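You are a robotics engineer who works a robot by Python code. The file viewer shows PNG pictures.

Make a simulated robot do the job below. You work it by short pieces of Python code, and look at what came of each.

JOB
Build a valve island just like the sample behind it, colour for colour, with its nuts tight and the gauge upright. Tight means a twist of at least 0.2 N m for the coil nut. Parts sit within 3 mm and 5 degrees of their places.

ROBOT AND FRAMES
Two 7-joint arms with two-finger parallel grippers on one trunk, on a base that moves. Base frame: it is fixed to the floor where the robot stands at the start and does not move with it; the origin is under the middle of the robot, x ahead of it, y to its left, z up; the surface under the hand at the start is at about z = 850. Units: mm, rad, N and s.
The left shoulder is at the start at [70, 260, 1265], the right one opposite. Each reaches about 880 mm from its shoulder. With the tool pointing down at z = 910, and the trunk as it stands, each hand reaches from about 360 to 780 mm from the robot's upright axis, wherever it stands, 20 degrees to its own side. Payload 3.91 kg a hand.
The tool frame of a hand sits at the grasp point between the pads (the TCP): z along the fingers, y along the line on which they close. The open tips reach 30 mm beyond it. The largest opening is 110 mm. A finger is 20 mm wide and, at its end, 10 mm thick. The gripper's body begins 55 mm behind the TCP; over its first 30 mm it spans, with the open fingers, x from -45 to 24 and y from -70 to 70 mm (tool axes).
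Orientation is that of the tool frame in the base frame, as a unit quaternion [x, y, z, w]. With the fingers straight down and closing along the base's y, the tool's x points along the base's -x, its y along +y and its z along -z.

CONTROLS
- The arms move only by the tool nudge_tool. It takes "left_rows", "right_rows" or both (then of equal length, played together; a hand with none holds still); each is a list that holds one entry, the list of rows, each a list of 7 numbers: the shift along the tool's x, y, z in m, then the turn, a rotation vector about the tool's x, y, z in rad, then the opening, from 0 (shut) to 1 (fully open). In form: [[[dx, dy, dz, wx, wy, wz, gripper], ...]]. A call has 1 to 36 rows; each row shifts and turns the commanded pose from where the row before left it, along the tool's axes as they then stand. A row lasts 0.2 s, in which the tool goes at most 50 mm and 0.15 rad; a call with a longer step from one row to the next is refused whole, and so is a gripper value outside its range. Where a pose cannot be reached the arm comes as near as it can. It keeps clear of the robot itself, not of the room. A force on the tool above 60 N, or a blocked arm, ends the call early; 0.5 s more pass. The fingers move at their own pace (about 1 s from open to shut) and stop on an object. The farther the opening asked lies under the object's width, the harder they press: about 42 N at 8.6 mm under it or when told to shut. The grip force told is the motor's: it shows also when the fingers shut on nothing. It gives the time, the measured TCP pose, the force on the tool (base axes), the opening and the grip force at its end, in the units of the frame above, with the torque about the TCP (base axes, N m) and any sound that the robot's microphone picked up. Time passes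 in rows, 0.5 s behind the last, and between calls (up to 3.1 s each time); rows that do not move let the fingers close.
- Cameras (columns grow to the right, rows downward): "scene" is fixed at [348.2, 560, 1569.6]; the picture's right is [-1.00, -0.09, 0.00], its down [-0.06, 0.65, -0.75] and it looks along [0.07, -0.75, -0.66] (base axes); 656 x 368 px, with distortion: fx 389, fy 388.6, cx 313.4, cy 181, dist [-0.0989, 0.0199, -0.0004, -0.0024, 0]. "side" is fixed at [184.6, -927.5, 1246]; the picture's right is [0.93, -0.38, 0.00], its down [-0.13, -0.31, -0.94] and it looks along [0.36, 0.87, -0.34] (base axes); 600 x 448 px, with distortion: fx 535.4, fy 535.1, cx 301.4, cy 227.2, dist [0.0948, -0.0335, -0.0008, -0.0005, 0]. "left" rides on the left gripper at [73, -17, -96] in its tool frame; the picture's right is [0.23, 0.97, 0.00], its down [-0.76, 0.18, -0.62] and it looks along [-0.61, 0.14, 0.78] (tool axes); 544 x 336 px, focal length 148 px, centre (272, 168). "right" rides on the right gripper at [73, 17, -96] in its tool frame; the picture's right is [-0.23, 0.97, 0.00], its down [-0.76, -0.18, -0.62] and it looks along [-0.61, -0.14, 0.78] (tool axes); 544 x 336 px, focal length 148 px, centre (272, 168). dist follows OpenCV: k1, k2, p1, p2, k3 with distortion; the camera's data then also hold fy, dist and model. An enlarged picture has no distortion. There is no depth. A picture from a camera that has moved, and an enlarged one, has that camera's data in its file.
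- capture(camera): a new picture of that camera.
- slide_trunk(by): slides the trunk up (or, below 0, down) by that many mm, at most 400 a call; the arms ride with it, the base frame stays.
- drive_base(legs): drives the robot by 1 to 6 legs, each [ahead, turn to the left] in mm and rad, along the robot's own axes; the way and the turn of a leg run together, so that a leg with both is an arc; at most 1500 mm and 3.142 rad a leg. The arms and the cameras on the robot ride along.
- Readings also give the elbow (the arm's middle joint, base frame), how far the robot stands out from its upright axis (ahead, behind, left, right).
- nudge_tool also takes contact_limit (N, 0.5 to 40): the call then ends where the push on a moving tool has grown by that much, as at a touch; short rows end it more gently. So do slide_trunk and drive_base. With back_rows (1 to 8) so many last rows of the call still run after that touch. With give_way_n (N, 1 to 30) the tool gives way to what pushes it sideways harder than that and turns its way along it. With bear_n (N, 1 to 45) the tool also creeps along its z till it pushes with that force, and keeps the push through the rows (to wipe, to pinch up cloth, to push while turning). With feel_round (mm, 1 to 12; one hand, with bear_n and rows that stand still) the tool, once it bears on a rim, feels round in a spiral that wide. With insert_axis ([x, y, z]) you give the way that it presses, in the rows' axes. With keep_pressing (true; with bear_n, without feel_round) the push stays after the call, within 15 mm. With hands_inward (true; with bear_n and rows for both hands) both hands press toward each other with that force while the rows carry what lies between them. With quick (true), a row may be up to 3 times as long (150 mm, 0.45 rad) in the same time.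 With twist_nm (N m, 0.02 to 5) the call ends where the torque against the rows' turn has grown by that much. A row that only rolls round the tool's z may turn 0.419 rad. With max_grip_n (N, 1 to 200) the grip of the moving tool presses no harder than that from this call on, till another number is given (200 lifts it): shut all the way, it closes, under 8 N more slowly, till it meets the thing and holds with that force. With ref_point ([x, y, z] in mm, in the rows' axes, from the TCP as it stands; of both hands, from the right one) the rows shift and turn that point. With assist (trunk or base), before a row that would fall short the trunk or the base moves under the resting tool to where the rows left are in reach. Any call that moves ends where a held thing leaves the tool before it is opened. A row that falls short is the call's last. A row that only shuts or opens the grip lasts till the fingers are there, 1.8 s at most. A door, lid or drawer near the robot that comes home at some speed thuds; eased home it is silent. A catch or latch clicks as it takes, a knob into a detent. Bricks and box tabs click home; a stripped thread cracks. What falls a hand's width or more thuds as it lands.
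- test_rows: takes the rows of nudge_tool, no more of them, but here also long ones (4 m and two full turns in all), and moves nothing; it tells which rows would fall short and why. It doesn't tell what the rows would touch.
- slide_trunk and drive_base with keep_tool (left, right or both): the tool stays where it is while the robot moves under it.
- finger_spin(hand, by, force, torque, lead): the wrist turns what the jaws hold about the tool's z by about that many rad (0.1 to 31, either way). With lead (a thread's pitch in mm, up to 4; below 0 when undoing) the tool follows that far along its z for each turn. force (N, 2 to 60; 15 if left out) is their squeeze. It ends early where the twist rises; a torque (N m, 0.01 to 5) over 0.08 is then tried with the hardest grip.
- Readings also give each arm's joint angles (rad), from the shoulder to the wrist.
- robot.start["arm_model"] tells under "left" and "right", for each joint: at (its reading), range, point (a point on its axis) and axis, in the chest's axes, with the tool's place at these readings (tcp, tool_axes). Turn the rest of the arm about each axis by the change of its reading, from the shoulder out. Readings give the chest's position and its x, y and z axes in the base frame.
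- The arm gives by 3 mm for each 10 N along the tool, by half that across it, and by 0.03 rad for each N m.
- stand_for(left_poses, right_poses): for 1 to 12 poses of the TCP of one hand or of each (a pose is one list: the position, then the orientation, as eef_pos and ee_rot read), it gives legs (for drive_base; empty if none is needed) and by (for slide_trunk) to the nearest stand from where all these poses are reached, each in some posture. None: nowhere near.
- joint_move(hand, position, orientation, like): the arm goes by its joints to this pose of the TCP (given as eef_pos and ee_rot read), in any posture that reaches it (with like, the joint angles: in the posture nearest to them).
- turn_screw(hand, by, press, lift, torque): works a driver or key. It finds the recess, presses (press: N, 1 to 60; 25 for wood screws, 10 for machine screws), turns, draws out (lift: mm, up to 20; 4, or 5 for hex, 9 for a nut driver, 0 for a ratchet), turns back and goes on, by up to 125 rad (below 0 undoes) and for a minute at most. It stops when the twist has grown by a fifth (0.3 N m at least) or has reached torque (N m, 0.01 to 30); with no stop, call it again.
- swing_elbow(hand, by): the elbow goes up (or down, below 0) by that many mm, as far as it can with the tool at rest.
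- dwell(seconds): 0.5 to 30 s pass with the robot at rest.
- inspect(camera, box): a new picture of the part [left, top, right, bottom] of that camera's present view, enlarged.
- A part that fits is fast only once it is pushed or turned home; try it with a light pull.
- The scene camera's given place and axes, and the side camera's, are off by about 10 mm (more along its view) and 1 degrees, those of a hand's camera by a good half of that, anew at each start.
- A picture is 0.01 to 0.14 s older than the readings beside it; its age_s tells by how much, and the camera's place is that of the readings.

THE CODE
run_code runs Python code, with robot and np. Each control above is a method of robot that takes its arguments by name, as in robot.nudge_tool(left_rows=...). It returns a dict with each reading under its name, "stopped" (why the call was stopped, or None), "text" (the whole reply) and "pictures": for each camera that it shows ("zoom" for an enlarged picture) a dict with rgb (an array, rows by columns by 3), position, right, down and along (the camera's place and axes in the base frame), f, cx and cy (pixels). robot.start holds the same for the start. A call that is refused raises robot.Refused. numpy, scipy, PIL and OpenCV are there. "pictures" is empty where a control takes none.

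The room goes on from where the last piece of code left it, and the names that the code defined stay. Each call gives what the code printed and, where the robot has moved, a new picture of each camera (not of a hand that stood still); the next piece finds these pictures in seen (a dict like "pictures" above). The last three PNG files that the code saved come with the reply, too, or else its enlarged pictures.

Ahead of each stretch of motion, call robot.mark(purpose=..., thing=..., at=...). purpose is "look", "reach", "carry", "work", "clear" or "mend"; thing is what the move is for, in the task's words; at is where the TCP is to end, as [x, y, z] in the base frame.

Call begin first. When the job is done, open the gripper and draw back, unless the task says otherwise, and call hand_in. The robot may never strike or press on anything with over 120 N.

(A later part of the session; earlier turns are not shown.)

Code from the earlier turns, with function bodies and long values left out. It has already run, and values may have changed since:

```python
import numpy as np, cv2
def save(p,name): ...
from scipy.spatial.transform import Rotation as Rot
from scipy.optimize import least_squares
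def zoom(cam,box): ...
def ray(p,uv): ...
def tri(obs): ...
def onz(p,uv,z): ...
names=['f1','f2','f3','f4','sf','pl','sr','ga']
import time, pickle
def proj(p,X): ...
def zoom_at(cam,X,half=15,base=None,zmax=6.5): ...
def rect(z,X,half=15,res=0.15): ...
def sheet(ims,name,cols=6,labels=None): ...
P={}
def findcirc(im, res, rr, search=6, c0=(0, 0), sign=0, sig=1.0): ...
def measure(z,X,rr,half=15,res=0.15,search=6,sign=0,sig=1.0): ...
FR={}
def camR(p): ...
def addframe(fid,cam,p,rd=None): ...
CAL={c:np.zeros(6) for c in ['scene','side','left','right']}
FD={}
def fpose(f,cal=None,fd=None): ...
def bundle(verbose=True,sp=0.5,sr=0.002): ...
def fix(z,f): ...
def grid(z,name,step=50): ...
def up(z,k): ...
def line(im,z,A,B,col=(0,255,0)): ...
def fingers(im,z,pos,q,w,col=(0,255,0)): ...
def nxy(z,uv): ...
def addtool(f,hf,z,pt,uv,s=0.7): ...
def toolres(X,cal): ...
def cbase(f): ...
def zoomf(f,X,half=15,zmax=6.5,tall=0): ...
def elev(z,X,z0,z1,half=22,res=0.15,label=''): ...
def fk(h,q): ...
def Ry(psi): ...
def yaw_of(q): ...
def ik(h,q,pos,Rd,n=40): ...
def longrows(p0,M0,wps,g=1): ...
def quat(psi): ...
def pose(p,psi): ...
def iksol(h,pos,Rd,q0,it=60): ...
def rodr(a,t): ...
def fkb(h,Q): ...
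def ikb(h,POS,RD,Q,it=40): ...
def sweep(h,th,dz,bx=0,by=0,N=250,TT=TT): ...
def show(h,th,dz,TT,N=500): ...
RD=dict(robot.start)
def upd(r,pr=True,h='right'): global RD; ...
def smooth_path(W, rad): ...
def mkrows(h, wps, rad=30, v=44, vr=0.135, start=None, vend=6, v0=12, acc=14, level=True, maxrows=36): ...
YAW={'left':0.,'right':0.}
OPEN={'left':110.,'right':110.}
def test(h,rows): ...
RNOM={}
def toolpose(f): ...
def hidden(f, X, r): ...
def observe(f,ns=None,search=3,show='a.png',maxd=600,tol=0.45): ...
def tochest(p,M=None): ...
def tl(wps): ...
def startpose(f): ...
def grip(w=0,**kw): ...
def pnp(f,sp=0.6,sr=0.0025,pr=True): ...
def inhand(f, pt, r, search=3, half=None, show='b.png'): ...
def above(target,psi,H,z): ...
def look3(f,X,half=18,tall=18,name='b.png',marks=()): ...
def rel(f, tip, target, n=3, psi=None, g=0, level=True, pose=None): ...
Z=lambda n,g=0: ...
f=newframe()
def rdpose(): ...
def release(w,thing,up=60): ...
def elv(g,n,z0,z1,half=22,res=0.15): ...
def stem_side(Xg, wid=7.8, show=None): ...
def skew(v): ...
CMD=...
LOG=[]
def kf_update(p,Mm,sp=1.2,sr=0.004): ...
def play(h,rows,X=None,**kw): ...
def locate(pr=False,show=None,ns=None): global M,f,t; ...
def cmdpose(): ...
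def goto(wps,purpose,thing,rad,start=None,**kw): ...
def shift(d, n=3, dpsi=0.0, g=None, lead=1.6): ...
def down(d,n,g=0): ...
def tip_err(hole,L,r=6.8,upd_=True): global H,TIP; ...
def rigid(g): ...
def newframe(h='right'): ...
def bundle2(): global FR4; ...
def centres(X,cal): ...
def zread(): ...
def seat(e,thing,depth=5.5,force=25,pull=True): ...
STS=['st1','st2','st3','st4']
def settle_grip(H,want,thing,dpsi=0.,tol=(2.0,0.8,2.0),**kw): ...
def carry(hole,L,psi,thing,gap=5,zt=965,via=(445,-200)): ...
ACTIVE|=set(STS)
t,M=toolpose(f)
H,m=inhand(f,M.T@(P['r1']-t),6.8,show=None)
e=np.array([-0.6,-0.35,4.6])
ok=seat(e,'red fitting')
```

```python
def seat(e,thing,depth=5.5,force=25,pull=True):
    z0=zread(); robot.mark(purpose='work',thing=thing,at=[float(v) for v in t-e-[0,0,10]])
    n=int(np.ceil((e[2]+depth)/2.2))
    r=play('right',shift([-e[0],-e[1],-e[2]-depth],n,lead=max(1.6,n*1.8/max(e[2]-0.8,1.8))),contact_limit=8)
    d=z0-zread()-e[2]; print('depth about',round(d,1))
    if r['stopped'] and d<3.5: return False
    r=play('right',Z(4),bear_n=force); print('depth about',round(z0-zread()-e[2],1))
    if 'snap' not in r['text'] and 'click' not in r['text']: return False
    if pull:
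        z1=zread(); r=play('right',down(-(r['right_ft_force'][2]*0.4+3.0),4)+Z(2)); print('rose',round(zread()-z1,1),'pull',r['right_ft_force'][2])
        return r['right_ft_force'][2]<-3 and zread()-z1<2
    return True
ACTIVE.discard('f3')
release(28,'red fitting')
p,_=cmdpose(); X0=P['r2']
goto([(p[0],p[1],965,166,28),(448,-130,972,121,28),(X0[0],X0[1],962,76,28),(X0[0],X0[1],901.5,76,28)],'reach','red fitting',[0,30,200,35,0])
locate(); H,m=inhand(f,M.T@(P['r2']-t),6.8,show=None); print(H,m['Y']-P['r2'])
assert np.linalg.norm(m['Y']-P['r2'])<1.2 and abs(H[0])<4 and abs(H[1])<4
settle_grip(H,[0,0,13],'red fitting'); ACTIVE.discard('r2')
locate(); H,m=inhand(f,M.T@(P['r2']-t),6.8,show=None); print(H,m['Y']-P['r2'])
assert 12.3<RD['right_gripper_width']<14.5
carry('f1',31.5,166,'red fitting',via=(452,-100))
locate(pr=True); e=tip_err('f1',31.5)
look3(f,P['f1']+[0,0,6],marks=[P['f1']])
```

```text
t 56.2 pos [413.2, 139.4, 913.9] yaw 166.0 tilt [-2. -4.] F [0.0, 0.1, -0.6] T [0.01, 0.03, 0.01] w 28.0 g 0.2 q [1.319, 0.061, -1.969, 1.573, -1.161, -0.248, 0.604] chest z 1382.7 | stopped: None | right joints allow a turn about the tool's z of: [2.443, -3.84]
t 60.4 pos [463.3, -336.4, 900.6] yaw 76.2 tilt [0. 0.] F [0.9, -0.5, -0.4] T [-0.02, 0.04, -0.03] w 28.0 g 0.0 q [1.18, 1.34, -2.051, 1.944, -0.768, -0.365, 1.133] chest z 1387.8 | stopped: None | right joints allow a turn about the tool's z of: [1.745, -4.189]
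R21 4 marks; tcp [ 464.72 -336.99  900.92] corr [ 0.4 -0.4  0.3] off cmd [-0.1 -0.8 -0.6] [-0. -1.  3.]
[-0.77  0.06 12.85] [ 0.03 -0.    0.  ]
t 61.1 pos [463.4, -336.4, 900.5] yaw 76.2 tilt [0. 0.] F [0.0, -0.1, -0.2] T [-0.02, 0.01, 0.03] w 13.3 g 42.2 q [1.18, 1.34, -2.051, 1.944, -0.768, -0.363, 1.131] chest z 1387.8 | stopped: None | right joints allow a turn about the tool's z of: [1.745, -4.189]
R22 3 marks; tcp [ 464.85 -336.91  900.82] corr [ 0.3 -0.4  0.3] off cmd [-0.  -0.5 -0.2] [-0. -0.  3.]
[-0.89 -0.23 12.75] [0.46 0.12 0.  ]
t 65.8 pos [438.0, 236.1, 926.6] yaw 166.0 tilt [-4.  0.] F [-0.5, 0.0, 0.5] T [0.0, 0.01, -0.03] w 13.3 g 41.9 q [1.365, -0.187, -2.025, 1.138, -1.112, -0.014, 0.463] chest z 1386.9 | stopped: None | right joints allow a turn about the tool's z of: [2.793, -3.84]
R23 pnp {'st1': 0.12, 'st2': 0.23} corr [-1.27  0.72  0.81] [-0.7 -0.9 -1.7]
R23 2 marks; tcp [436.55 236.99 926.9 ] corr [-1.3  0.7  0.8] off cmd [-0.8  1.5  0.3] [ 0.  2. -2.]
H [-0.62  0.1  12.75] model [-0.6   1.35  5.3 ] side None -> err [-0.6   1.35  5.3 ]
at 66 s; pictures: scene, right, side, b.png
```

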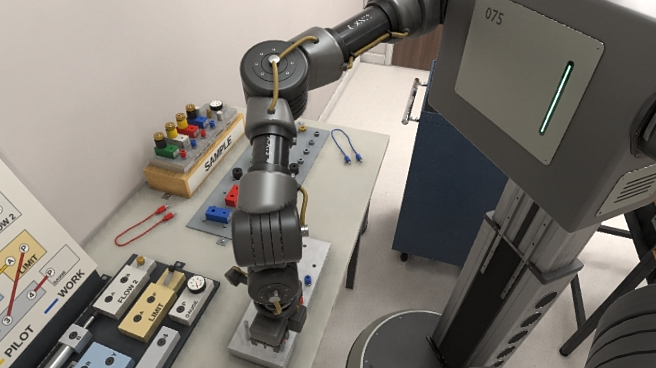

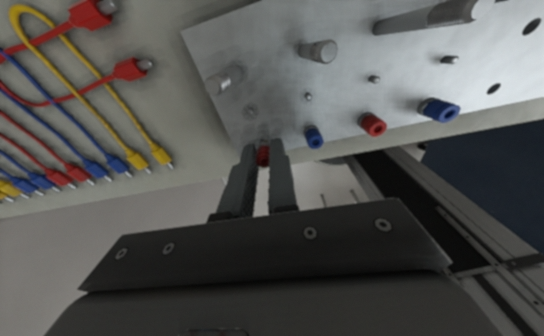

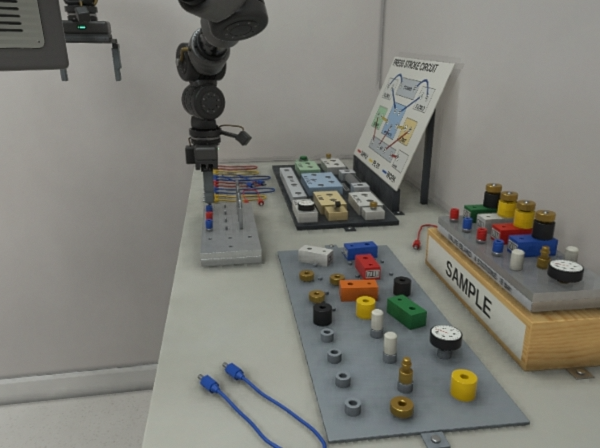

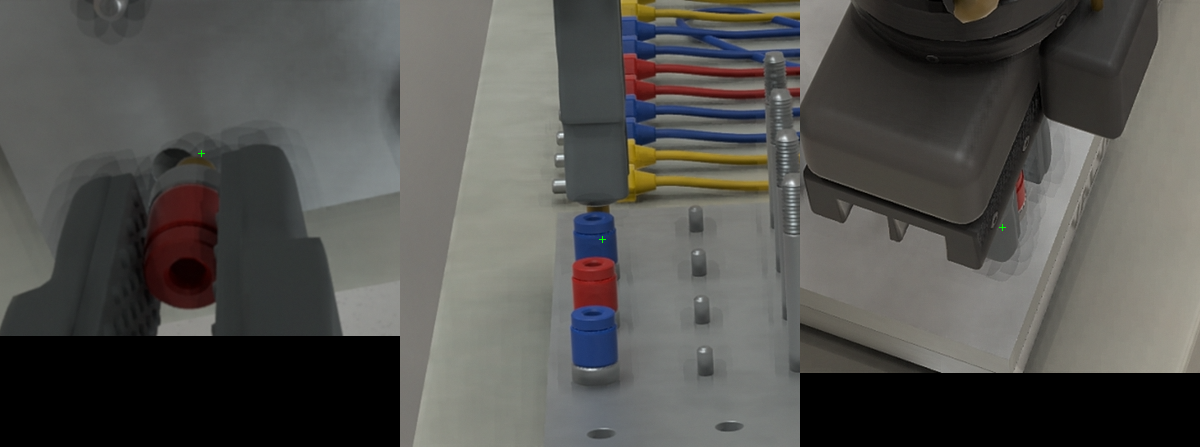

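```python
def fixedmeas(g,n,search=8,X=None,r=None):
    X=P[n] if X is None else X; r=r or RNOM[n]; half=r+search+2
    return measure(zoomf(g,X,half),X,(r-.3,r+.3),half,half/75,search=search)
ims=[];lab=[]
for g in['side','scene']:
    for n in['sf','pl','sr','ga']:
        m=fixedmeas(g,n); print(g,n,m['Y']-P[n],round(m['r'],1),round(m['sc'],1)); ims.append(m['im']);lab.append(g+n)
for n in['st1','st2','st3','pl','sf']:
    m=fixedmeas(f,n); print(f,n,m['Y']-P[n],round(m['r'],1),round(m['sc'],1)); ims.append(m['im']);lab.append(n)
sheet(ims,'a.png',8,lab); print(LOG[-1][2]['text'])
```

```text
side sf [1.35 4.37 0.  ] 4.1 3.7
side pl [1.54 4.73 0.  ] 4.1 3.9
side sr [1.48 4.87 0.  ] 4.2 4.1
side ga [1.7  4.44 0.  ] 4.1 4.0
scene sf [1.54 4.52 0.  ] 4.3 7.5
scene pl [1.05 5.17 0.  ] 3.8 4.2
scene sr [1.67 5.4  0.  ] 4.3 1.4
scene ga [1.83 4.77 0.  ] 4.3 7.4
R23 st1 [-0.03 -0.18  0.  ] 2.8 3.1
R23 st2 [-0.07  5.82  0.  ] 3.1 4.2
R23 st3 [0.09 6.37 0.  ] 2.2 4.9
R23 pl [0.67 4.96 0.  ] 4.4 7.9
R23 sf [0.48 4.87 0.  ] 4.4 8.0
time: 65.8
left_eef_pos: [235.0, 527.1, 1168.4]
left_ee_rot: [-0.616, 0.788, -0.003, 0.001]
left_ft_force: [0.2, -0.3, -0.4]
left_torque: [0.0, 0.0, 0.05]
left_gripper_width: 110.1
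left_grip_force: 0.0
left_joint angles: [2.108, 0.976, -2.155, 2.138, -1.304, 0.178, -2.709]
left_elbow: [26.3, 625.0, 1491.2]
right_eef_pos: [438.0, 236.1, 926.6]
right_ee_rot: [0.993, -0.122, -0.002, 0.0]
right_ft_force: [-0.5, 0.0, 0.5]
right_torque: [0.0, 0.01, -0.03]
right_gripper_width: 13.3
right_grip_force: 41.9
right_joint angles: [1.365, -0.187, -2.025, 1.138, -1.112, -0.014, 0.463]
right_elbow: [454.6, 26.3, 1293.4]
right joints allow a turn about the tool's z of: [2.793, -3.84]
trunk travel left (down, up): [-894.0, 46.0]
robot x, y, heading: [4.7, 0.8, 0.42]
stands out: [566.0, 284.0, 638.0, 326.0]
chest position: [0.1, 1.5, 1386.9]
chest axes: [[0.9125, 0.409, -0.0001], [-0.409, 0.9125, -0.0003], [0.0, 0.0003, 1.0]]
at 66 s; pictures: a.png
```

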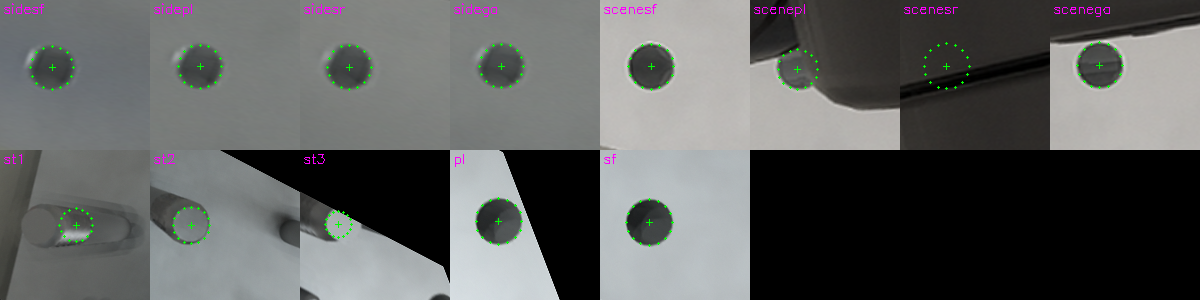

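```python
pickle.dump((P,CAL,FD,{k:{a:b for a,b in v.items()} for k,v in FR.items()}),open('cal.pkl','wb'))
for i in range(1,5):
    P['pin%d'%i]=P['f%d'%i]+(P['st%d'%i]-P['f%d'%i])*[34/64,34/64,0]+[0,0,9]
    P['tf%d'%i]=P['f%d'%i]+[0,0,21.8]; RNOM['tf%d'%i]=6.8
MAN=names+STS+['pin%d'%i for i in range(1,5)]+['tf%d'%i for i in range(1,5)]
P0={n:P[n].copy() for n in MAN}; MC=np.mean([P0[n] for n in names+STS],0); MP=np.zeros(3)
def manpt(n,mp): 
    return MC+Rot.from_euler('z',mp[2]).apply(P0[n]-MC)+[mp[0],mp[1],0]
def setman(mp):
    global MP,PSI
    MP=np.array(mp)
    for n in MAN: P[n]=manpt(n,MP)
    PSI=166.16+np.degrees(MP[2])
def track(fixed,hand=None,search=3,show='c.png'):
    ob=[];ims=[];lab=[]
    for g,ns in list(fixed.items())+([(f,hand)] if hand else []):
        for n in ns:
            m=fixedmeas(g,n,search); ok=abs(m['r']-RNOM[n])<0.4 and m['sc']>2
            if ok: ob.append((g,n,m['xy']))
            ims.append(m['im']); lab.append('%s %s%s'%(g,n,'' if ok else ' X'))
    def res(x,det=False):
        out=[]
        for g,n,xy in ob:
            p,Rm=fpose(g,None,x[3:] if g==f else None); Y=(manpt(n,x[:3])-p)@Rm; out.append((Y[:2]/Y[2]-xy)*Y[2]*Y[2]/np.linalg.norm(Y))
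        return np.array(out) if det else np.r_[np.ravel(out)/0.15,x[3:]/np.array([.6]*3+[.002]*3),(x[:3]-MP)/[10,10,.05]]
    o=least_squares(res,np.r_[MP,np.zeros(6)],x_scale=[1,1,.005,1,1,1,.003,.003,.003],loss='soft_l1',f_scale=2)
    setman(o.x[:3]); 
    if hand: FD[f]=o.x[3:]
    print('manifold',MP[:2],'deg %.2f'%np.degrees(MP[2]),[(g,n,round(float(np.linalg.norm(e)),2)) for (g,n,_),e in zip(ob,res(o.x,True))],o.x[3:6])
    if show: sheet(ims,show,8,lab)
setman([1.0,4.9,0.006])
track({'side':['sf','pl','sr','ga','tf4','tf3'],'scene':['sf','ga','tf4']},['st1','st2','pl','sf','tf2','tf3','tf4'],search=2)
t,M=toolpose(f); e=tip_err('f1',31.5)
look3(f,P['f1']+[0,0,6],marks=[P['f1']])
```

```text
manifold [1.14 4.8 ] deg 0.32 [('side', 'sf', 0.21), ('side', 'pl', 0.16), ('side', 'sr', 0.1), ('side', 'ga', 0.04), ('side', 'tf4', 0.28), ('side', 'tf3', 0.07), ('scene', 'sf', 0.12), ('scene', 'ga', 0.11), ('scene', 'tf4', 0.27), ('R23', 'st1', 0.07), ('R23', 'st2', 0.07), ('R23', 'pl', 0.05), ('R23', 'sf', 0.06), ('R23', 'tf2', 0.09), ('R23', 'tf3', 0.2), ('R23', 'tf4', 0.38)] [-0.53 -0.24  0.26]
H [-0.61  0.1  12.75] model [-0.31 -4.36  4.75] side None -> err [-0.31 -4.36  4.75]
at 66 s; pictures: c.png, b.png
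```

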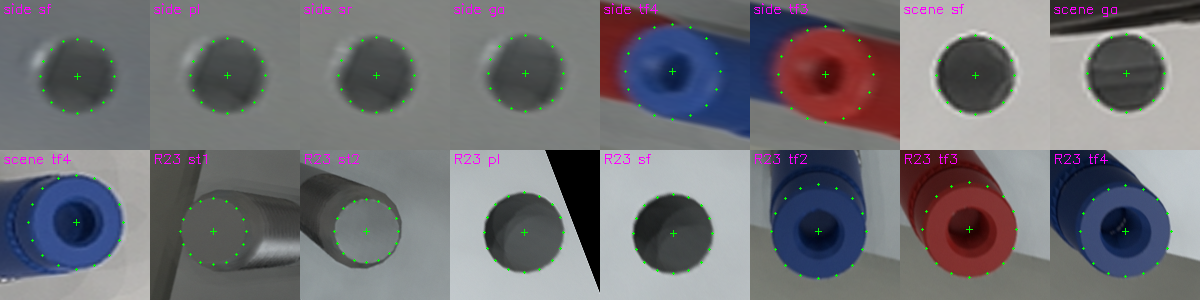

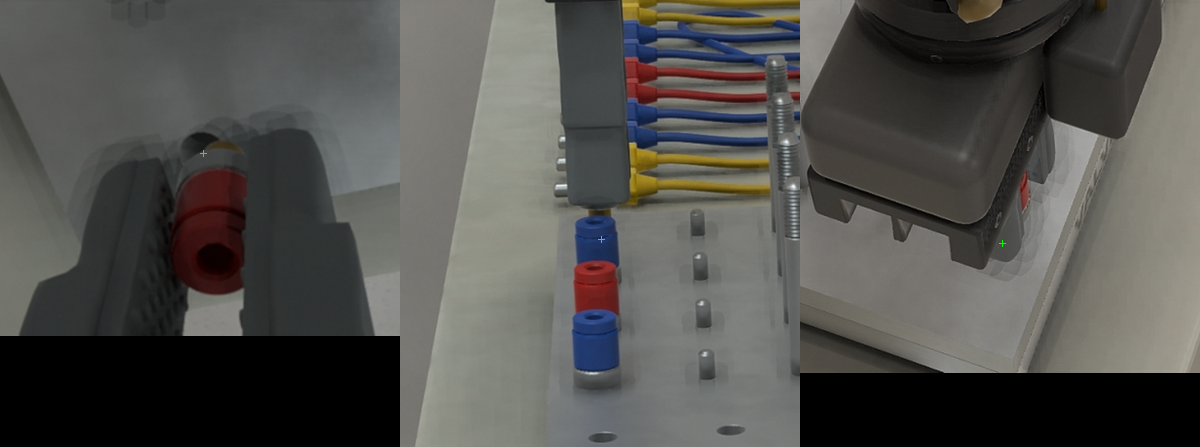

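```python
ACTIVE|={'tf2','tf3','tf4'}
CMD['p']=CMD['p']+np.array([0.2,-0.3,0])
robot.mark(purpose='carry',thing='red fitting',at=[float(v) for v in t-e+[0,0,2.2]])
play('right',shift(-e+[0,0,2.2],3)); locate(pr=True); e=tip_err('f1',31.5)
look3(f,P['f1']+[0,0,6],marks=[P['f1']])
# obstacles: name -> ('c',x,y,r,top) or ('b',x,y,angle,half length,half width,top)
PLACED={}
ONMAT={'sil1':(9,892),'sil2':(9,892),'plug':(9,896),'gauge':(20,889),**{'nut%d'%i:(12.6,867.5) for i in range(4)},**{n:(14,878.5) for n in['ycoil0','ycoil1','kcoil0','kcoil1']},**{'v'+c:None for c in'GWRBO'}}
def valve(c):
    a,b=P['v%s_big'%c],P['v%s_sm'%c]; d=(a-b)[:2]; d/=np.linalg.norm(d); return a[:2]-13*d,np.degrees(np.arctan2(d[1],d[0]))
def obstacles():
    O={}
    for n,v in ONMAT.items():
        if v: O[n]=('c',P[n][0],P[n][1],v[0],v[1])
        else: c,a=valve(n[1]); O[n]=('b',c[0],c[1],a,29,14,878.5)
    for n in['b1','b2','r1','r2','sil1','sil2','plug','gauge']: O['sock_'+n]=('c',P[n][0],P[n][1],9,866.5)
    for n in STS: O[n]=('c',P[n][0],P[n][1],4,941)
    for i in range(1,5): O['pin%d'%i]=('c',P['pin%d'%i][0],P['pin%d'%i][1],2.5,887)
    for n,(at,kind) in PLACED.items():
        X=P[at]
        if kind[0]=='c': O[n]=('c',X[0],X[1],kind[1],kind[2])
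        else: a=np.radians(PSI-180); O[n]=('b',X[0]-13*np.cos(a),X[1]-13*np.sin(a),PSI-180,29,14,901.5)
    c=(P['f3']+P['st3'])/2; O['manifold']=('b',c[0]-2,c[1]-15,PSI-180,60,165,877.4)
    c=(P['S_f4']+P['S_n4'])/2+[6,25,0]; O['sample']=('b',c[0],c[1],-14,70,180,950); c=(P['S_f4']+P['S_f1'])/2; O['sample_f']=('b',c[0],c[1]-30,-14,12,150,975); c=(P['S_n4']+P['S_n1'])/2; O['sample_n']=('b',c[0],c[1],-14,16,95,1012)
    return O
def sdf(o,X):
    if o[0]=='c': h=np.hypot(X[:,0]-o[1],X[:,1]-o[2])-o[3]; v=X[:,2]-o[4]
    else:
        a=np.radians(o[3]); dx=X[:,0]-o[1];dy=X[:,1]-o[2]; u=np.abs(dx*np.cos(a)+dy*np.sin(a))-o[4]; w=np.abs(-dx*np.sin(a)+dy*np.cos(a))-o[5]
        h=np.hypot(np.maximum(u,0),np.maximum(w,0))+np.minimum(np.maximum(u,w),0); v=X[:,2]-o[6]
    return np.hypot(np.maximum(h,0),np.maximum(v,0))+np.minimum(np.maximum(h,v),0)
def boxpts(x0,x1,y0,y1,z0,z1,s=5):
    g=lambda a,b:np.linspace(a,b,max(2,int(np.ceil((b-a)/s))+1)); return np.stack(np.meshgrid(g(x0,x1),g(y0,y1),g(z0,z1)),-1).reshape(-1,3)
def handpts(w,load=None):
    L=[boxpts(-10.5,10.5,w/2,w/2+10,3,30),boxpts(-10.5,10.5,-w/2-10,-w/2,3,30),boxpts(-12,12,w/2,w/2+16,-55,3,8),boxpts(-12,12,-w/2-16,-w/2,-55,3,8),boxpts(-45,24,-70,70,-60,-55,12),boxpts(50,105,-5,40,-80,-70,12)]
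    if load is not None: L.append(boxpts(*load,4))
    return np.vstack(L)
def clearance(X,p0,y0,w,load=None,skip=(),ends=12):
    Xs=np.vstack([np.r_[p0,y0,0],X]); O={k:v for k,v in obstacles().items() if k not in skip}; B=handpts(w,load); best={}
    for a,b in zip(Xs[:-1],Xs[1:]):
        for s in np.linspace(0,1,int(np.linalg.norm((b-a)[:3])/6)+2)[1:]:
            x=a+(b-a)*s; W=B@Ry(x[3]).T+x[:3]
            vert=min(np.hypot(*(x[:2]-Xs[0,:2])),np.hypot(*(x[:2]-Xs[-1,:2])))<3
            for k,o in O.items():
                if o[-1]<W[:,2].min()-25 or (o[0]=='c' and np.hypot(o[1]-x[0],o[2]-x[1])>150): continue
                d=sdf(o,W).min(); key=(k,'vertical' if vert else 'travel')
                if d<best.get(key,25): best[key]=round(float(d),1)
    return best
def goto(wps,purpose,thing,rad,load=None,skip=(),w=None,dry=False,**kw):
    p0,M0=cmdpose(); rows,X=mkrows('right',wps,rad=rad,start=(p0,M0),**{**dict(v0=7,acc=10,vend=4),**kw})
    wid=w or (RD['right_gripper_width'] if wps[-1][4]==0 else max(wps[-1][4],OPEN['right']))
    c=clearance(X,p0,YAW['right'],wid,load,skip); print(len(rows),'rows; clearances',sorted([(v,)+k for k,v in c.items()])[:7])
    bad=[(k,v) for k,v in c.items() if v<(9 if k[1]=='travel' else 1.5)]
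    if bad: raise RuntimeError(bad)
    tx=test('right',rows)
    if 'every row' not in tx: raise RuntimeError(tx)
    if dry: return
    robot.mark(purpose=purpose,thing=thing,at=[float(v) for v in wps[-1][:3]])
    return play('right',rows,X)
for i in(2,3,4): PLACED['fit%d'%i]=('f%d'%i,('c',7.5,899.5))
```

```text
t 66.7 pos [436.0, 239.4, 923.7] yaw 166.0 tilt [-4.  0.] F [-0.1, -0.3, 0.4] T [0.01, 0.03, -0.02] w 13.3 g 42.0 q [1.36, -0.201, -2.03, 1.108, -1.108, -0.005, 0.452] chest z 1386.9 | stopped: None | right joints allow a turn about the tool's z of: [2.793, -3.84]
R24 pnp {'f1': 0.23, 'sf': 0.16, 'st1': 0.27, 'st2': 0.06, 'tf2': 0.14, 'tf3': 0.17, 'tf4': 0.35} corr [ 1.2   0.54 -0.24] [ 1.8  1.3 -2.3]
R24 7 marks; tcp [437.4  239.83 923.8 ] corr [ 1.2  0.5 -0.2] off cmd [-0.3 -0.  -0.4] [ 2.  4. -3.]
H [-0.62  0.12 12.75] model [-0.29 -0.53  2.2 ] side None -> err [-0.29 -0.53  2.2 ]
at 67 s; pictures: scene, right, side, b.png
```

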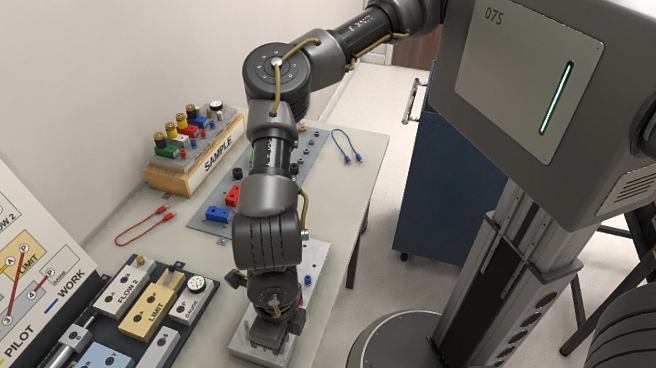

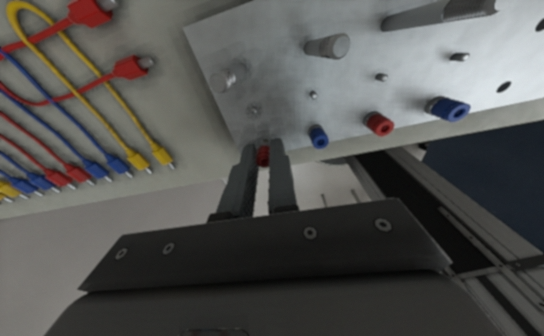

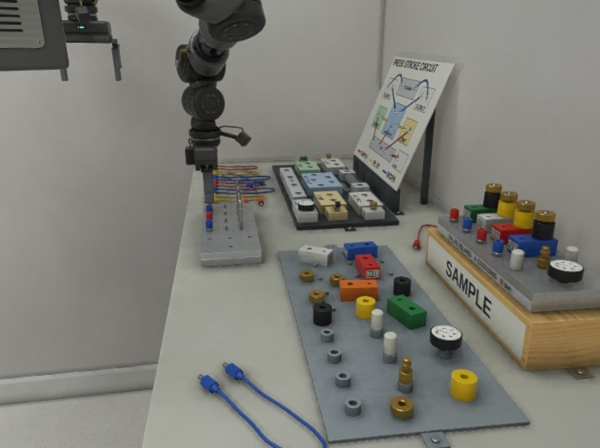

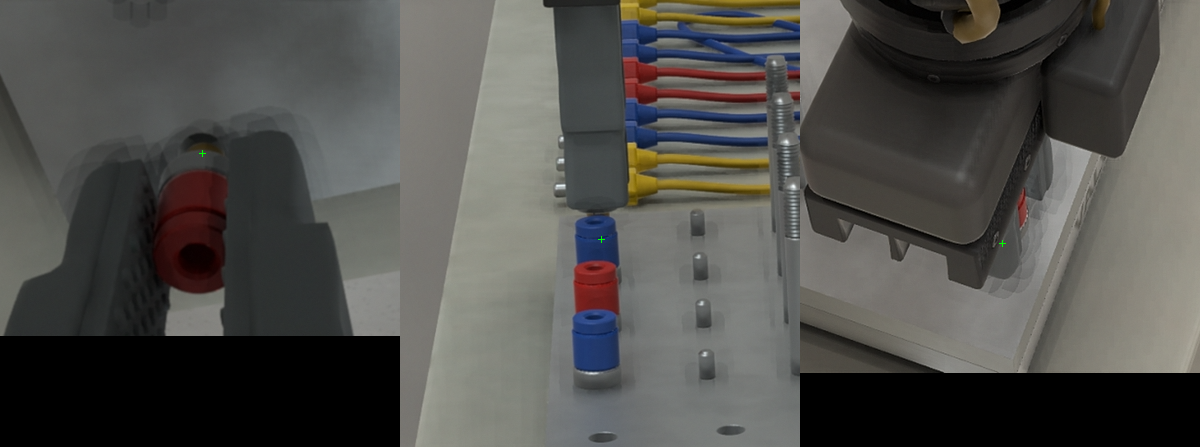

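```python
ok=seat(e,'red fitting'); print(ok); ACTIVE.discard('f1')
locate(); print(inhand(f,[H[0],0,H[2]],6.8,show='b.png')[1]['Y']-P['f1'])
```

```text
t 67.9 pos [437.9, 240.7, 917.5] yaw 166.0 tilt [-2. -2.] F [0.6, -1.4, 5.5] T [-0.02, -0.03, 0.02] w 13.3 g 42.2 q [1.347, -0.209, -2.037, 1.082, -1.101, -0.003, 0.438] chest z 1387.0 | stopped: None | right joints allow a turn about the tool's z of: [2.793, -3.84]
depth about 4.0
t 69.1 pos [437.9, 239.8, 912.7] yaw 166.0 tilt [ 0. -0.] F [-0.3, -3.7, 22.9] T [-0.12, 0.01, 0.02] w 13.3 g 42.8 q [1.333, -0.216, -2.046, 1.054, -1.091, -0.002, 0.422] chest z 1386.1 | stopped: None | right joints allow a turn about the tool's z of: [2.967, -3.665] heard: snap
depth about 8.8
t 70.4 pos [438.0, 239.9, 912.8] yaw 166.0 tilt [-6.  1.] F [-0.3, 0.2, -8.0] T [-0.02, 0.01, -0.01] w 13.3 g 42.6 q [1.335, -0.209, -2.039, 1.072, -1.096, -0.007, 0.429] chest z 1386.1 | stopped: None | right joints allow a turn about the tool's z of: [2.967, -3.84]
rose 0.1 pull -8.0
True
R25 6 marks; tcp [437.98 240.37 912.27] corr [ 0.3  0.4 -0.6] off cmd [ 0.  -0.  -4.1] [-0.  4. -2.]
[ 0.4  -0.13 22.17]
at 70 s; pictures: scene, right, side, b.png
```

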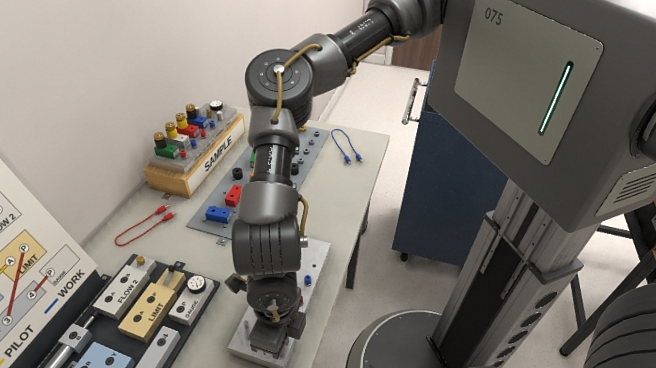

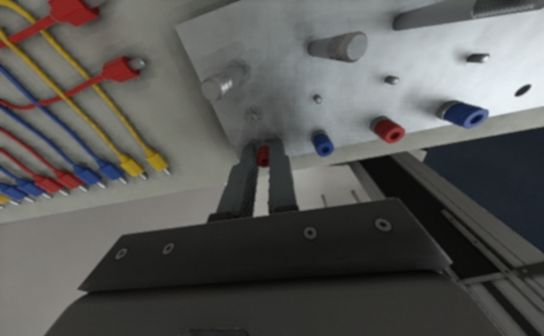

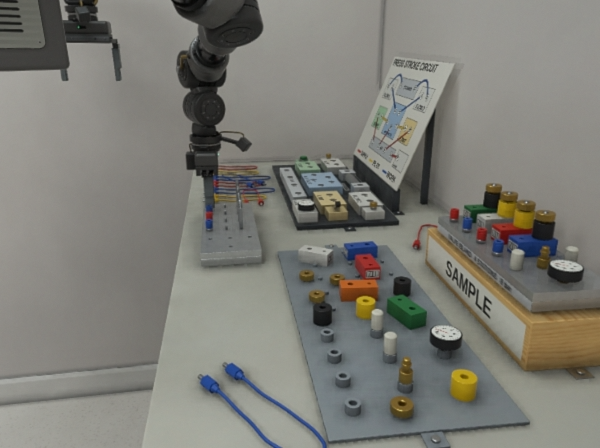

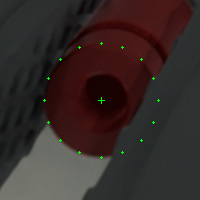

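```python
PLACED['fit1']=('f1',('c',7.5,899.5)); ACTIVE.add('tf1')
release(28,'red fitting')
p,_=cmdpose(); X0=P['gauge']
goto([(p[0],p[1],990,166,30),(490,-120,995,121,52),(X0[0],X0[1],965,76,52),(X0[0],X0[1],903,76,52)],'reach','gauge',[0,30,200,35,0],skip=('fit1',))
locate(pr=True); H,m=inhand(f,M.T@(P['gauge']-t),18.2,show='b.png'); print(H,m['Y']-P['gauge'])
track({'side':['sf','pl','sr','ga'],'scene':['sf','ga','pl','sr','st1','st2','st3','st4']})
```

```text
t 71.8 pos [438.6, 241.6, 912.1] yaw 166.0 tilt [-4.  0.] F [0.0, 0.1, 0.3] T [0.01, 0.01, 0.0] w 28.3 g 0.1 q [1.333, -0.213, -2.04, 1.065, -1.096, -0.005, 0.426] chest z 1385.5 | stopped: None | right joints allow a turn about the tool's z of: [2.967, -3.84]
23 rows; clearances [(6.1, 'gauge', 'vertical'), (6.7, 'fit2', 'vertical'), (8.2, 'sample', 'vertical'), (12.5, 'manifold', 'vertical'), (18.3, 'sock_gauge', 'vertical'), (20.8, 'st3', 'travel'), (21.6, 'st2', 'travel')]
t 76.8 pos [590.3, -428.5, 901.1] yaw 76.4 tilt [ 1. -2.] F [-0.2, -0.5, -0.9] T [0.05, -0.03, 0.02] w 51.4 g 0.0 q [1.288, 1.272, -2.1, 1.384, -0.77, 0.051, 0.819] chest z 1388.0 | stopped: None | right joints allow a turn about the tool's z of: [2.269, -3.84]
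R26 pnp {'gauge': 0.02} corr [-0.04  0.25  0.14] [ 0.1  0.  -0. ]
R26 1 marks; tcp [ 590.79 -428.29  901.2 ] corr [-0.   0.3  0.1] off cmd [ 1.3  0.4 -1.8] [-2. -1.  5.]
[ 0.67  1.22 12.48] [-0. -0.  0.]
manifold [1.03 4.91] deg 0.37 [('side', 'sf', 0.1), ('side', 'pl', 0.09), ('side', 'sr', 0.07), ('side', 'ga', 0.06), ('scene', 'sf', 0.03), ('scene', 'ga', 0.09), ('scene', 'pl', 0.03), ('scene', 'sr', 0.01), ('scene', 'st1', 0.05), ('scene', 'st2', 0.14), ('scene', 'st3', 0.05), ('scene', 'st4', 0.03)] [0. 0. 0.]
at 77 s; pictures: scene, right, side, b.png, c.png
```

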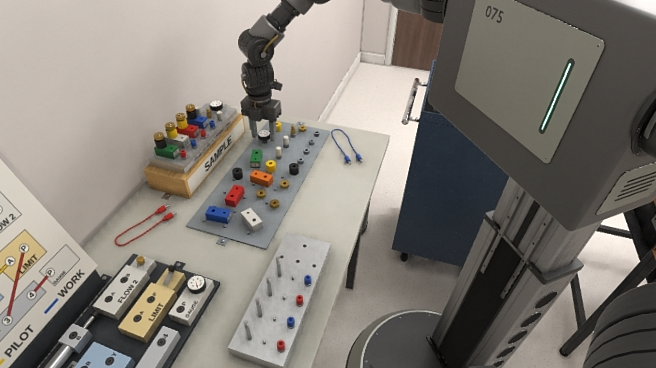

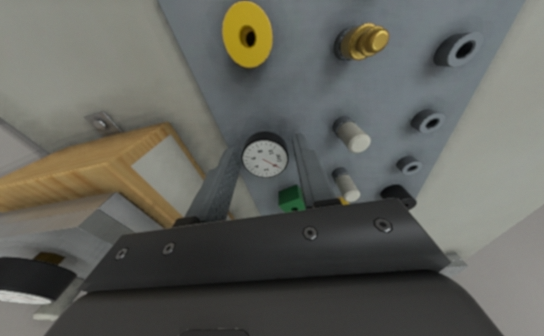

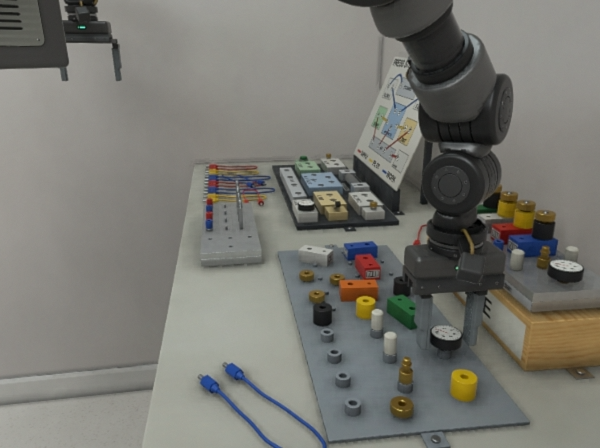

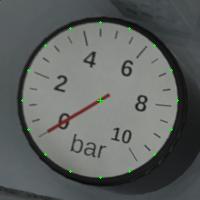

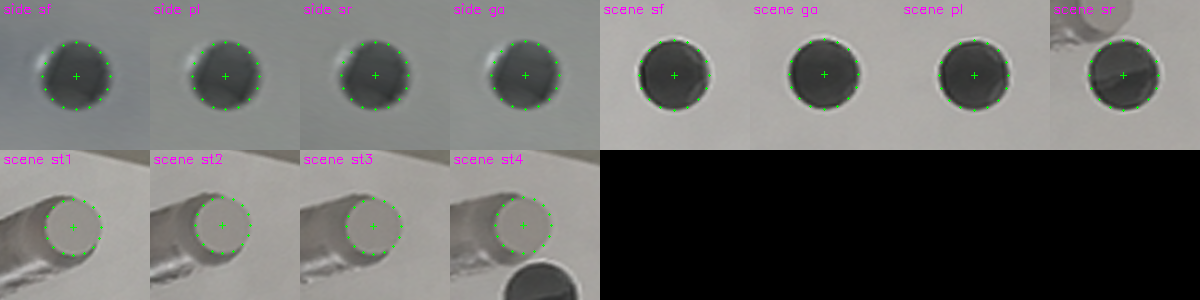

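```python
def needle(g,X):
    im=rect(zoomf(g,X,22),X,20,0.1).astype(float); n=im.shape[0]
    red=im[...,0]-(im[...,1]+im[...,2])/2; yy,xx=np.mgrid[:n,:n]; ins=np.hypot(yy-n/2,xx-n/2)<165
    red=(red-np.median(red[ins]))*ins; w=np.where(red>0.45*red.max(),red,0)
    c=np.array([(w*yy).sum(),(w*xx).sum()])/w.sum(); d=np.stack([yy-c[0],xx-c[1]],-1); C=np.einsum('ij,ijk,ijl->kl',w,d,d)
    v=np.linalg.eigh(C)[1][:,1]; v*=np.sign(v@(c-n/2)); return np.degrees(np.arctan2(-v[1],-v[0]))
print('sample needle',needle('scene',P['S_ga']),needle('side',P['S_ga']),'loose',needle('scene',P['gauge']),needle('side',P['gauge']),needle(f,P['gauge']))
settle_grip(H,[H[0],0,H[2]],'gauge'); ACTIVE.discard('gauge')
locate(); H,m=inhand(f,M.T@(P['gauge']-t),18.2,show=None); print(H,m['Y']-P['gauge'],needle(f,m['Y']))
assert 37<RD['right_gripper_width']<41
del ONMAT['gauge']
def carry(hole,L,psi,thing,gap=5,zt=965,via=(445,-200),rad=7.5,skip=(),r0=35,r1=25,load=None):
    p,_=cmdpose(); y0=YAW['right']; X0=P[hole] if isinstance(hole,str) else hole
    tg=above(X0,psi,[H[0],0],X0[2]+gap+H[2]+L)
    W=[(p[0],p[1],zt,y0,0)]+([(via[0],via[1],zt+8,y0+(psi-y0)*0.45,0)] if via else [])+[(tg[0],tg[1],zt,psi,0),tg+(psi,0)]
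    return goto(W,'carry',thing,[0,r0]+([200] if via else [])+[r1,0],load=load or (H[0]-rad*.8,H[0]+rad*.8,-rad*.8,rad*.8,H[2],H[2]+L),skip=skip)
carry('ga',32.5,76.4,'gauge',via=None,rad=20,skip=('sock_gauge',),zt=970)
locate(pr=True); e=tip_err('ga',32.5,18.2); print(needle(f,t+M@H))
look3(f,P['ga']+[0,0,10],25,marks=[P['ga']])
```

```text
sample needle 120.66281949140212 120.86962108836423 loose 120.79969086957746 120.81918709368375 120.85077837224473
t 78.2 pos [589.2, -428.3, 902.1] yaw 75.9 tilt [ 1. -2.] F [-0.9, 0.2, 0.9] T [0.01, -0.01, -0.02] w 38.6 g 42.1 q [1.286, 1.274, -2.096, 1.389, -0.77, 0.045, 0.826] chest z 1388.0 | stopped: None | right joints allow a turn about the tool's z of: [2.269, -3.84]
R27 1 marks; tcp [ 589.41 -428.34  901.96] corr [-0.2  0.5 -0.1] off cmd [ 0.6 -0.1  0.3] [-3. -1. -2.]
[ 0.15  0.02 13.25] [-0.08  0.15  0.  ] 120.88107059762274
18 rows; clearances [(5.0, 'manifold', 'vertical'), (10.3, 'sample', 'vertical')]
t 82.3 pos [418.8, -6.2, 928.7] yaw 76.4 tilt [-4.  2.] F [-0.1, -0.6, -0.5] T [-0.02, -0.01, -0.02] w 38.6 g 42.1 q [1.321, 0.431, -1.997, 1.998, -1.164, -0.417, 2.185] chest z 1384.6 | stopped: None | right joints allow a turn about the tool's z of: [0.873, -5.236]
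R28 pnp {'ga': 1.95, 'pl': 3.19, 'vB_big': 0.12, 'vB_sm': 0.03, 'vW_big': 0.31, 'vW_sm': 0.09} corr [ 0.98 -0.69 -0.8 ] [ 4.8 -0.3 -0.3]
R28 6 marks; tcp [420.01  -6.68 926.73] corr [ 1.  -0.7 -0.8] off cmd [ 1.3 -0.7 -1.4] [ 6.  4. -0.]
H [ 0.15  0.06 13.25] model [ 1.03 -0.39  3.61] side (np.float64(-1.97), np.float64(4.64), np.float64(7.6)) -> err [-0.88  0.1   4.64]
120.97702053876783
at 82 s; pictures: scene, right, side, b.png
```

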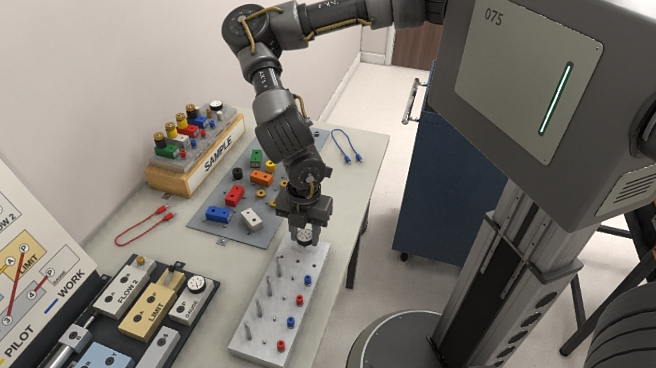

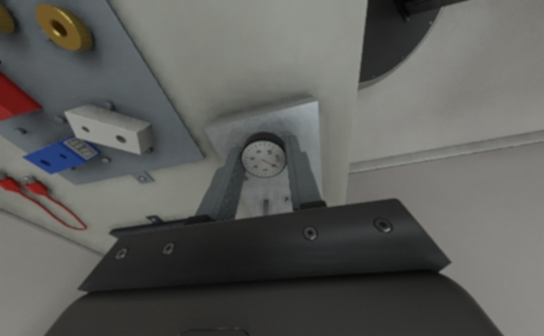

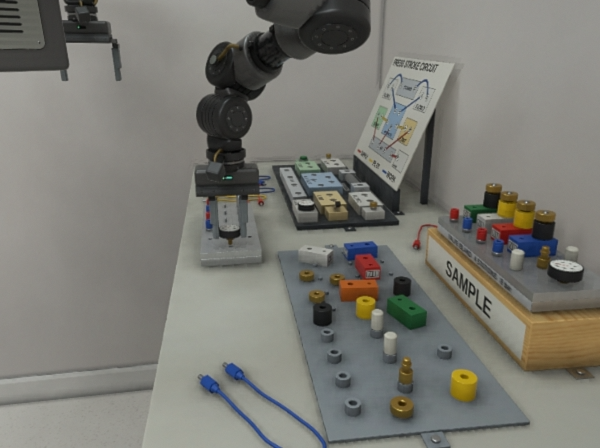

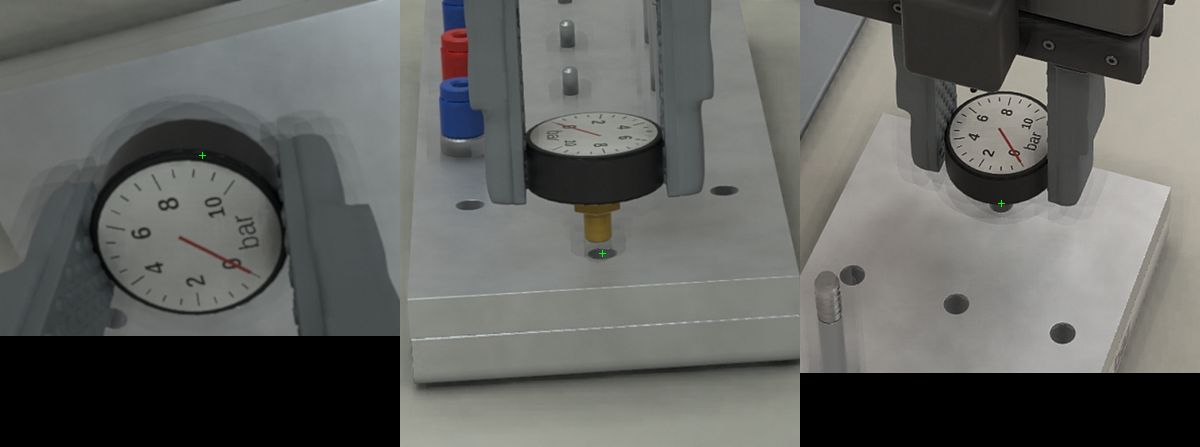

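```python
for n in['ga','pl']: FR[f]['obs'].pop(n,None)
t,M=pnp(f); e=tip_err('ga',32.5,18.2)
def tri_circle(X,r,gs=('side','scene'),search=3,show='a.png'):
    A=np.zeros((3,3));b=np.zeros(3);L=[];ims=[]
    for g in gs:
        m=fixedmeas(g,None,search,X=np.array(X),r=r); p,Rm=fpose(g); d=Rm@np.r_[m['xy'],1]; d/=np.linalg.norm(d)
        Q=np.eye(3)-np.outer(d,d);A+=Q;b+=Q@p;L.append((p,Q)); ims.append(m['im'])
    Y=np.linalg.solve(A,b)
    if show: sheet(ims,show)
    return Y,[round(float(np.linalg.norm(Q@(Y-p))),2) for p,Q in L]
Y,er=tri_circle(t+M@H,18.2); print(Y-P['ga'],er,t+M@H-P['ga'])
```

```text
R28 pnp {'vB_big': 0.03, 'vB_sm': 0.01, 'vW_big': 0.06, 'vW_sm': 0.01} corr [-0.31 -0.19 -0.27] [ 0.1  0.3 -0.9]
H [ 0.19  0.04 13.25] model [-0.29 -0.15  4.13] side (np.float64(-0.63), np.float64(4.74), np.float64(7.6)) -> err [-0.9   0.    4.74]
[-0.62 -0.46 36.97] [0.14, 0.14] [-0.16 -0.19 36.63]
at 82 s; pictures: a.png
```

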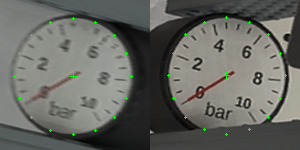

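```python
e=np.array([-0.9,-0.3,4.6]); ACTIVE.discard('ga'); ACTIVE.discard('pl')
ok=seat(e,'gauge'); print(ok)
locate(); Y,er=tri_circle(t+M@H,18.2); print(Y-P['ga'],er,needle('side',Y),needle(f,Y))
look3(f,P['ga']+[0,0,10],25,marks=[P['ga']]); ACTIVE.add('pl')
```

```text
t 83.7 pos [419.1, -5.8, 918.6] yaw 76.4 tilt [-7.  5.] F [0.2, 0.1, 0.8] T [0.01, 0.04, -0.02] w 38.6 g 42.2 q [1.304, 0.431, -2.0, 1.972, -1.15, -0.426, 2.159] chest z 1384.6 | stopped: None | right joints allow a turn about the tool's z of: [0.873, -5.236]
depth about 5.5
t 84.7 pos [418.6, -5.6, 912.5] yaw 76.2 tilt [ 3. -0.] F [-0.4, -3.6, 27.0] T [-0.14, -0.03, 0.0] w 38.6 g 42.6 q [1.288, 0.426, -2.0, 1.95, -1.145, -0.435, 2.145] chest z 1385.2 | stopped: None | right joints allow a turn about the tool's z of: [0.873, -5.236] heard: snap
depth about 11.6
t 85.9 pos [419.2, -6.0, 918.5] yaw 76.4 tilt [-3.  0.] F [-0.7, 0.9, 0.0] T [0.01, -0.02, -0.02] w 38.6 g 42.3 q [1.299, 0.431, -1.993, 1.969, -1.157, -0.429, 2.161] chest z 1384.0 | stopped: None | right joints allow a turn about the tool's z of: [0.873, -5.236] heard: pop
rose 6.0 pull 0.0
False
R29 4 marks; tcp [419.43  -6.01 918.01] corr [-0.3  0.4 -0.2] off cmd [-0.4 -0.2  1.7] [ 1.  2. -1.]
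[ 0.26 -0.1  27.7 ] [0.08, 0.08] 120.22854861576148 121.22339528171412
at 86 s; pictures: scene, right, side, a.png, b.png
```

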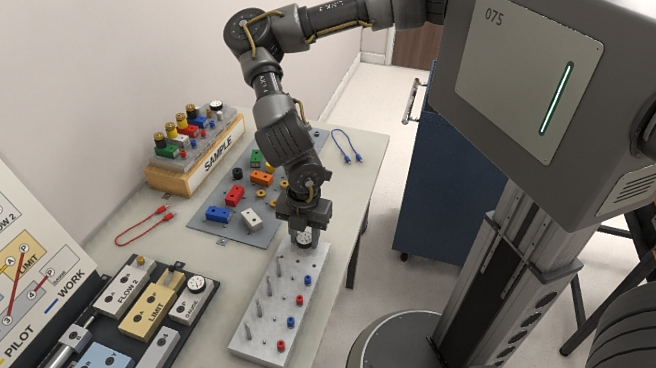

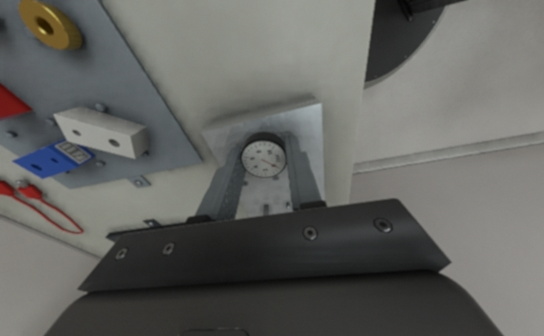

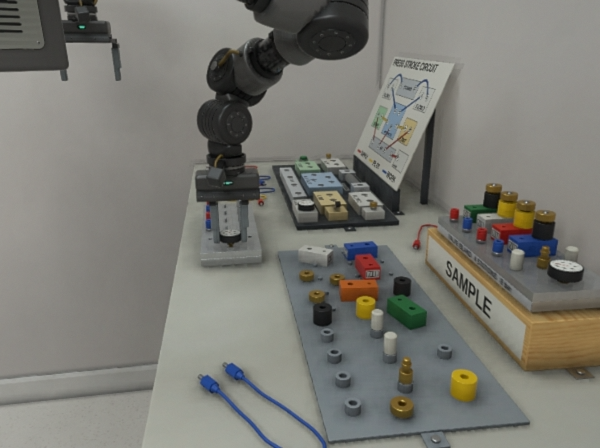

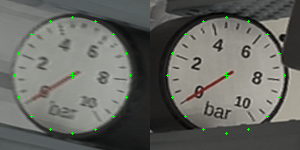

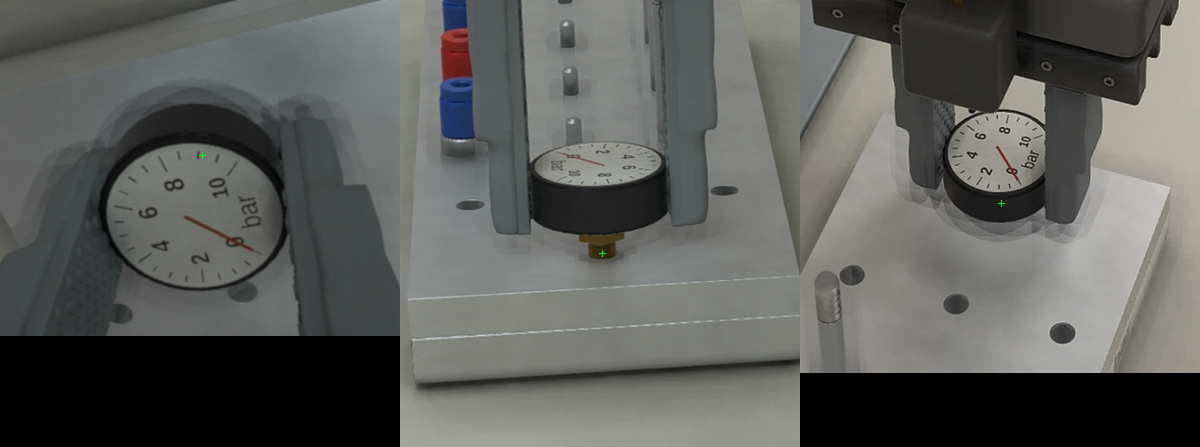

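```python
ACTIVE.discard('pl')
robot.mark(purpose='mend',thing='gauge',at=[float(v) for v in t+[0,0,8.5]])
play('right',down(-8.5,3)); locate(); e=tip_err('ga',32.5,18.2)
Y,er=tri_circle(t+M@H,18.2); print(Y-P['ga'],er,needle('side',Y))
look3(f,P['ga']+[0,0,10],25,marks=[P['ga']])
```

```text
t 87.0 pos [418.5, -5.5, 926.8] yaw 76.4 tilt [-3.  0.] F [-0.4, 0.5, -0.2] T [-0.03, 0.02, 0.0] w 38.6 g 42.3 q [1.314, 0.433, -1.986, 1.993, -1.173, -0.421, 2.183] chest z 1384.0 | stopped: None | right joints allow a turn about the tool's z of: [0.873, -5.236]
R30 4 marks; tcp [419.09  -6.08 926.65] corr [ 0.2 -0.6  0.3] off cmd [-0.7 -0.3  0.6] [ 0.  2. -2.]
H [ 0.15  0.05 13.25] model [ 0.21 -0.04  3.54] side (np.float64(-0.1), np.float64(3.87), np.float64(7.6)) -> err [ 0.11 -0.02  3.87]
[ 0.27 -0.26 36.08] [0.07, 0.07] 120.37816735598696
at 87 s; pictures: scene, right, side, a.png, b.png
```

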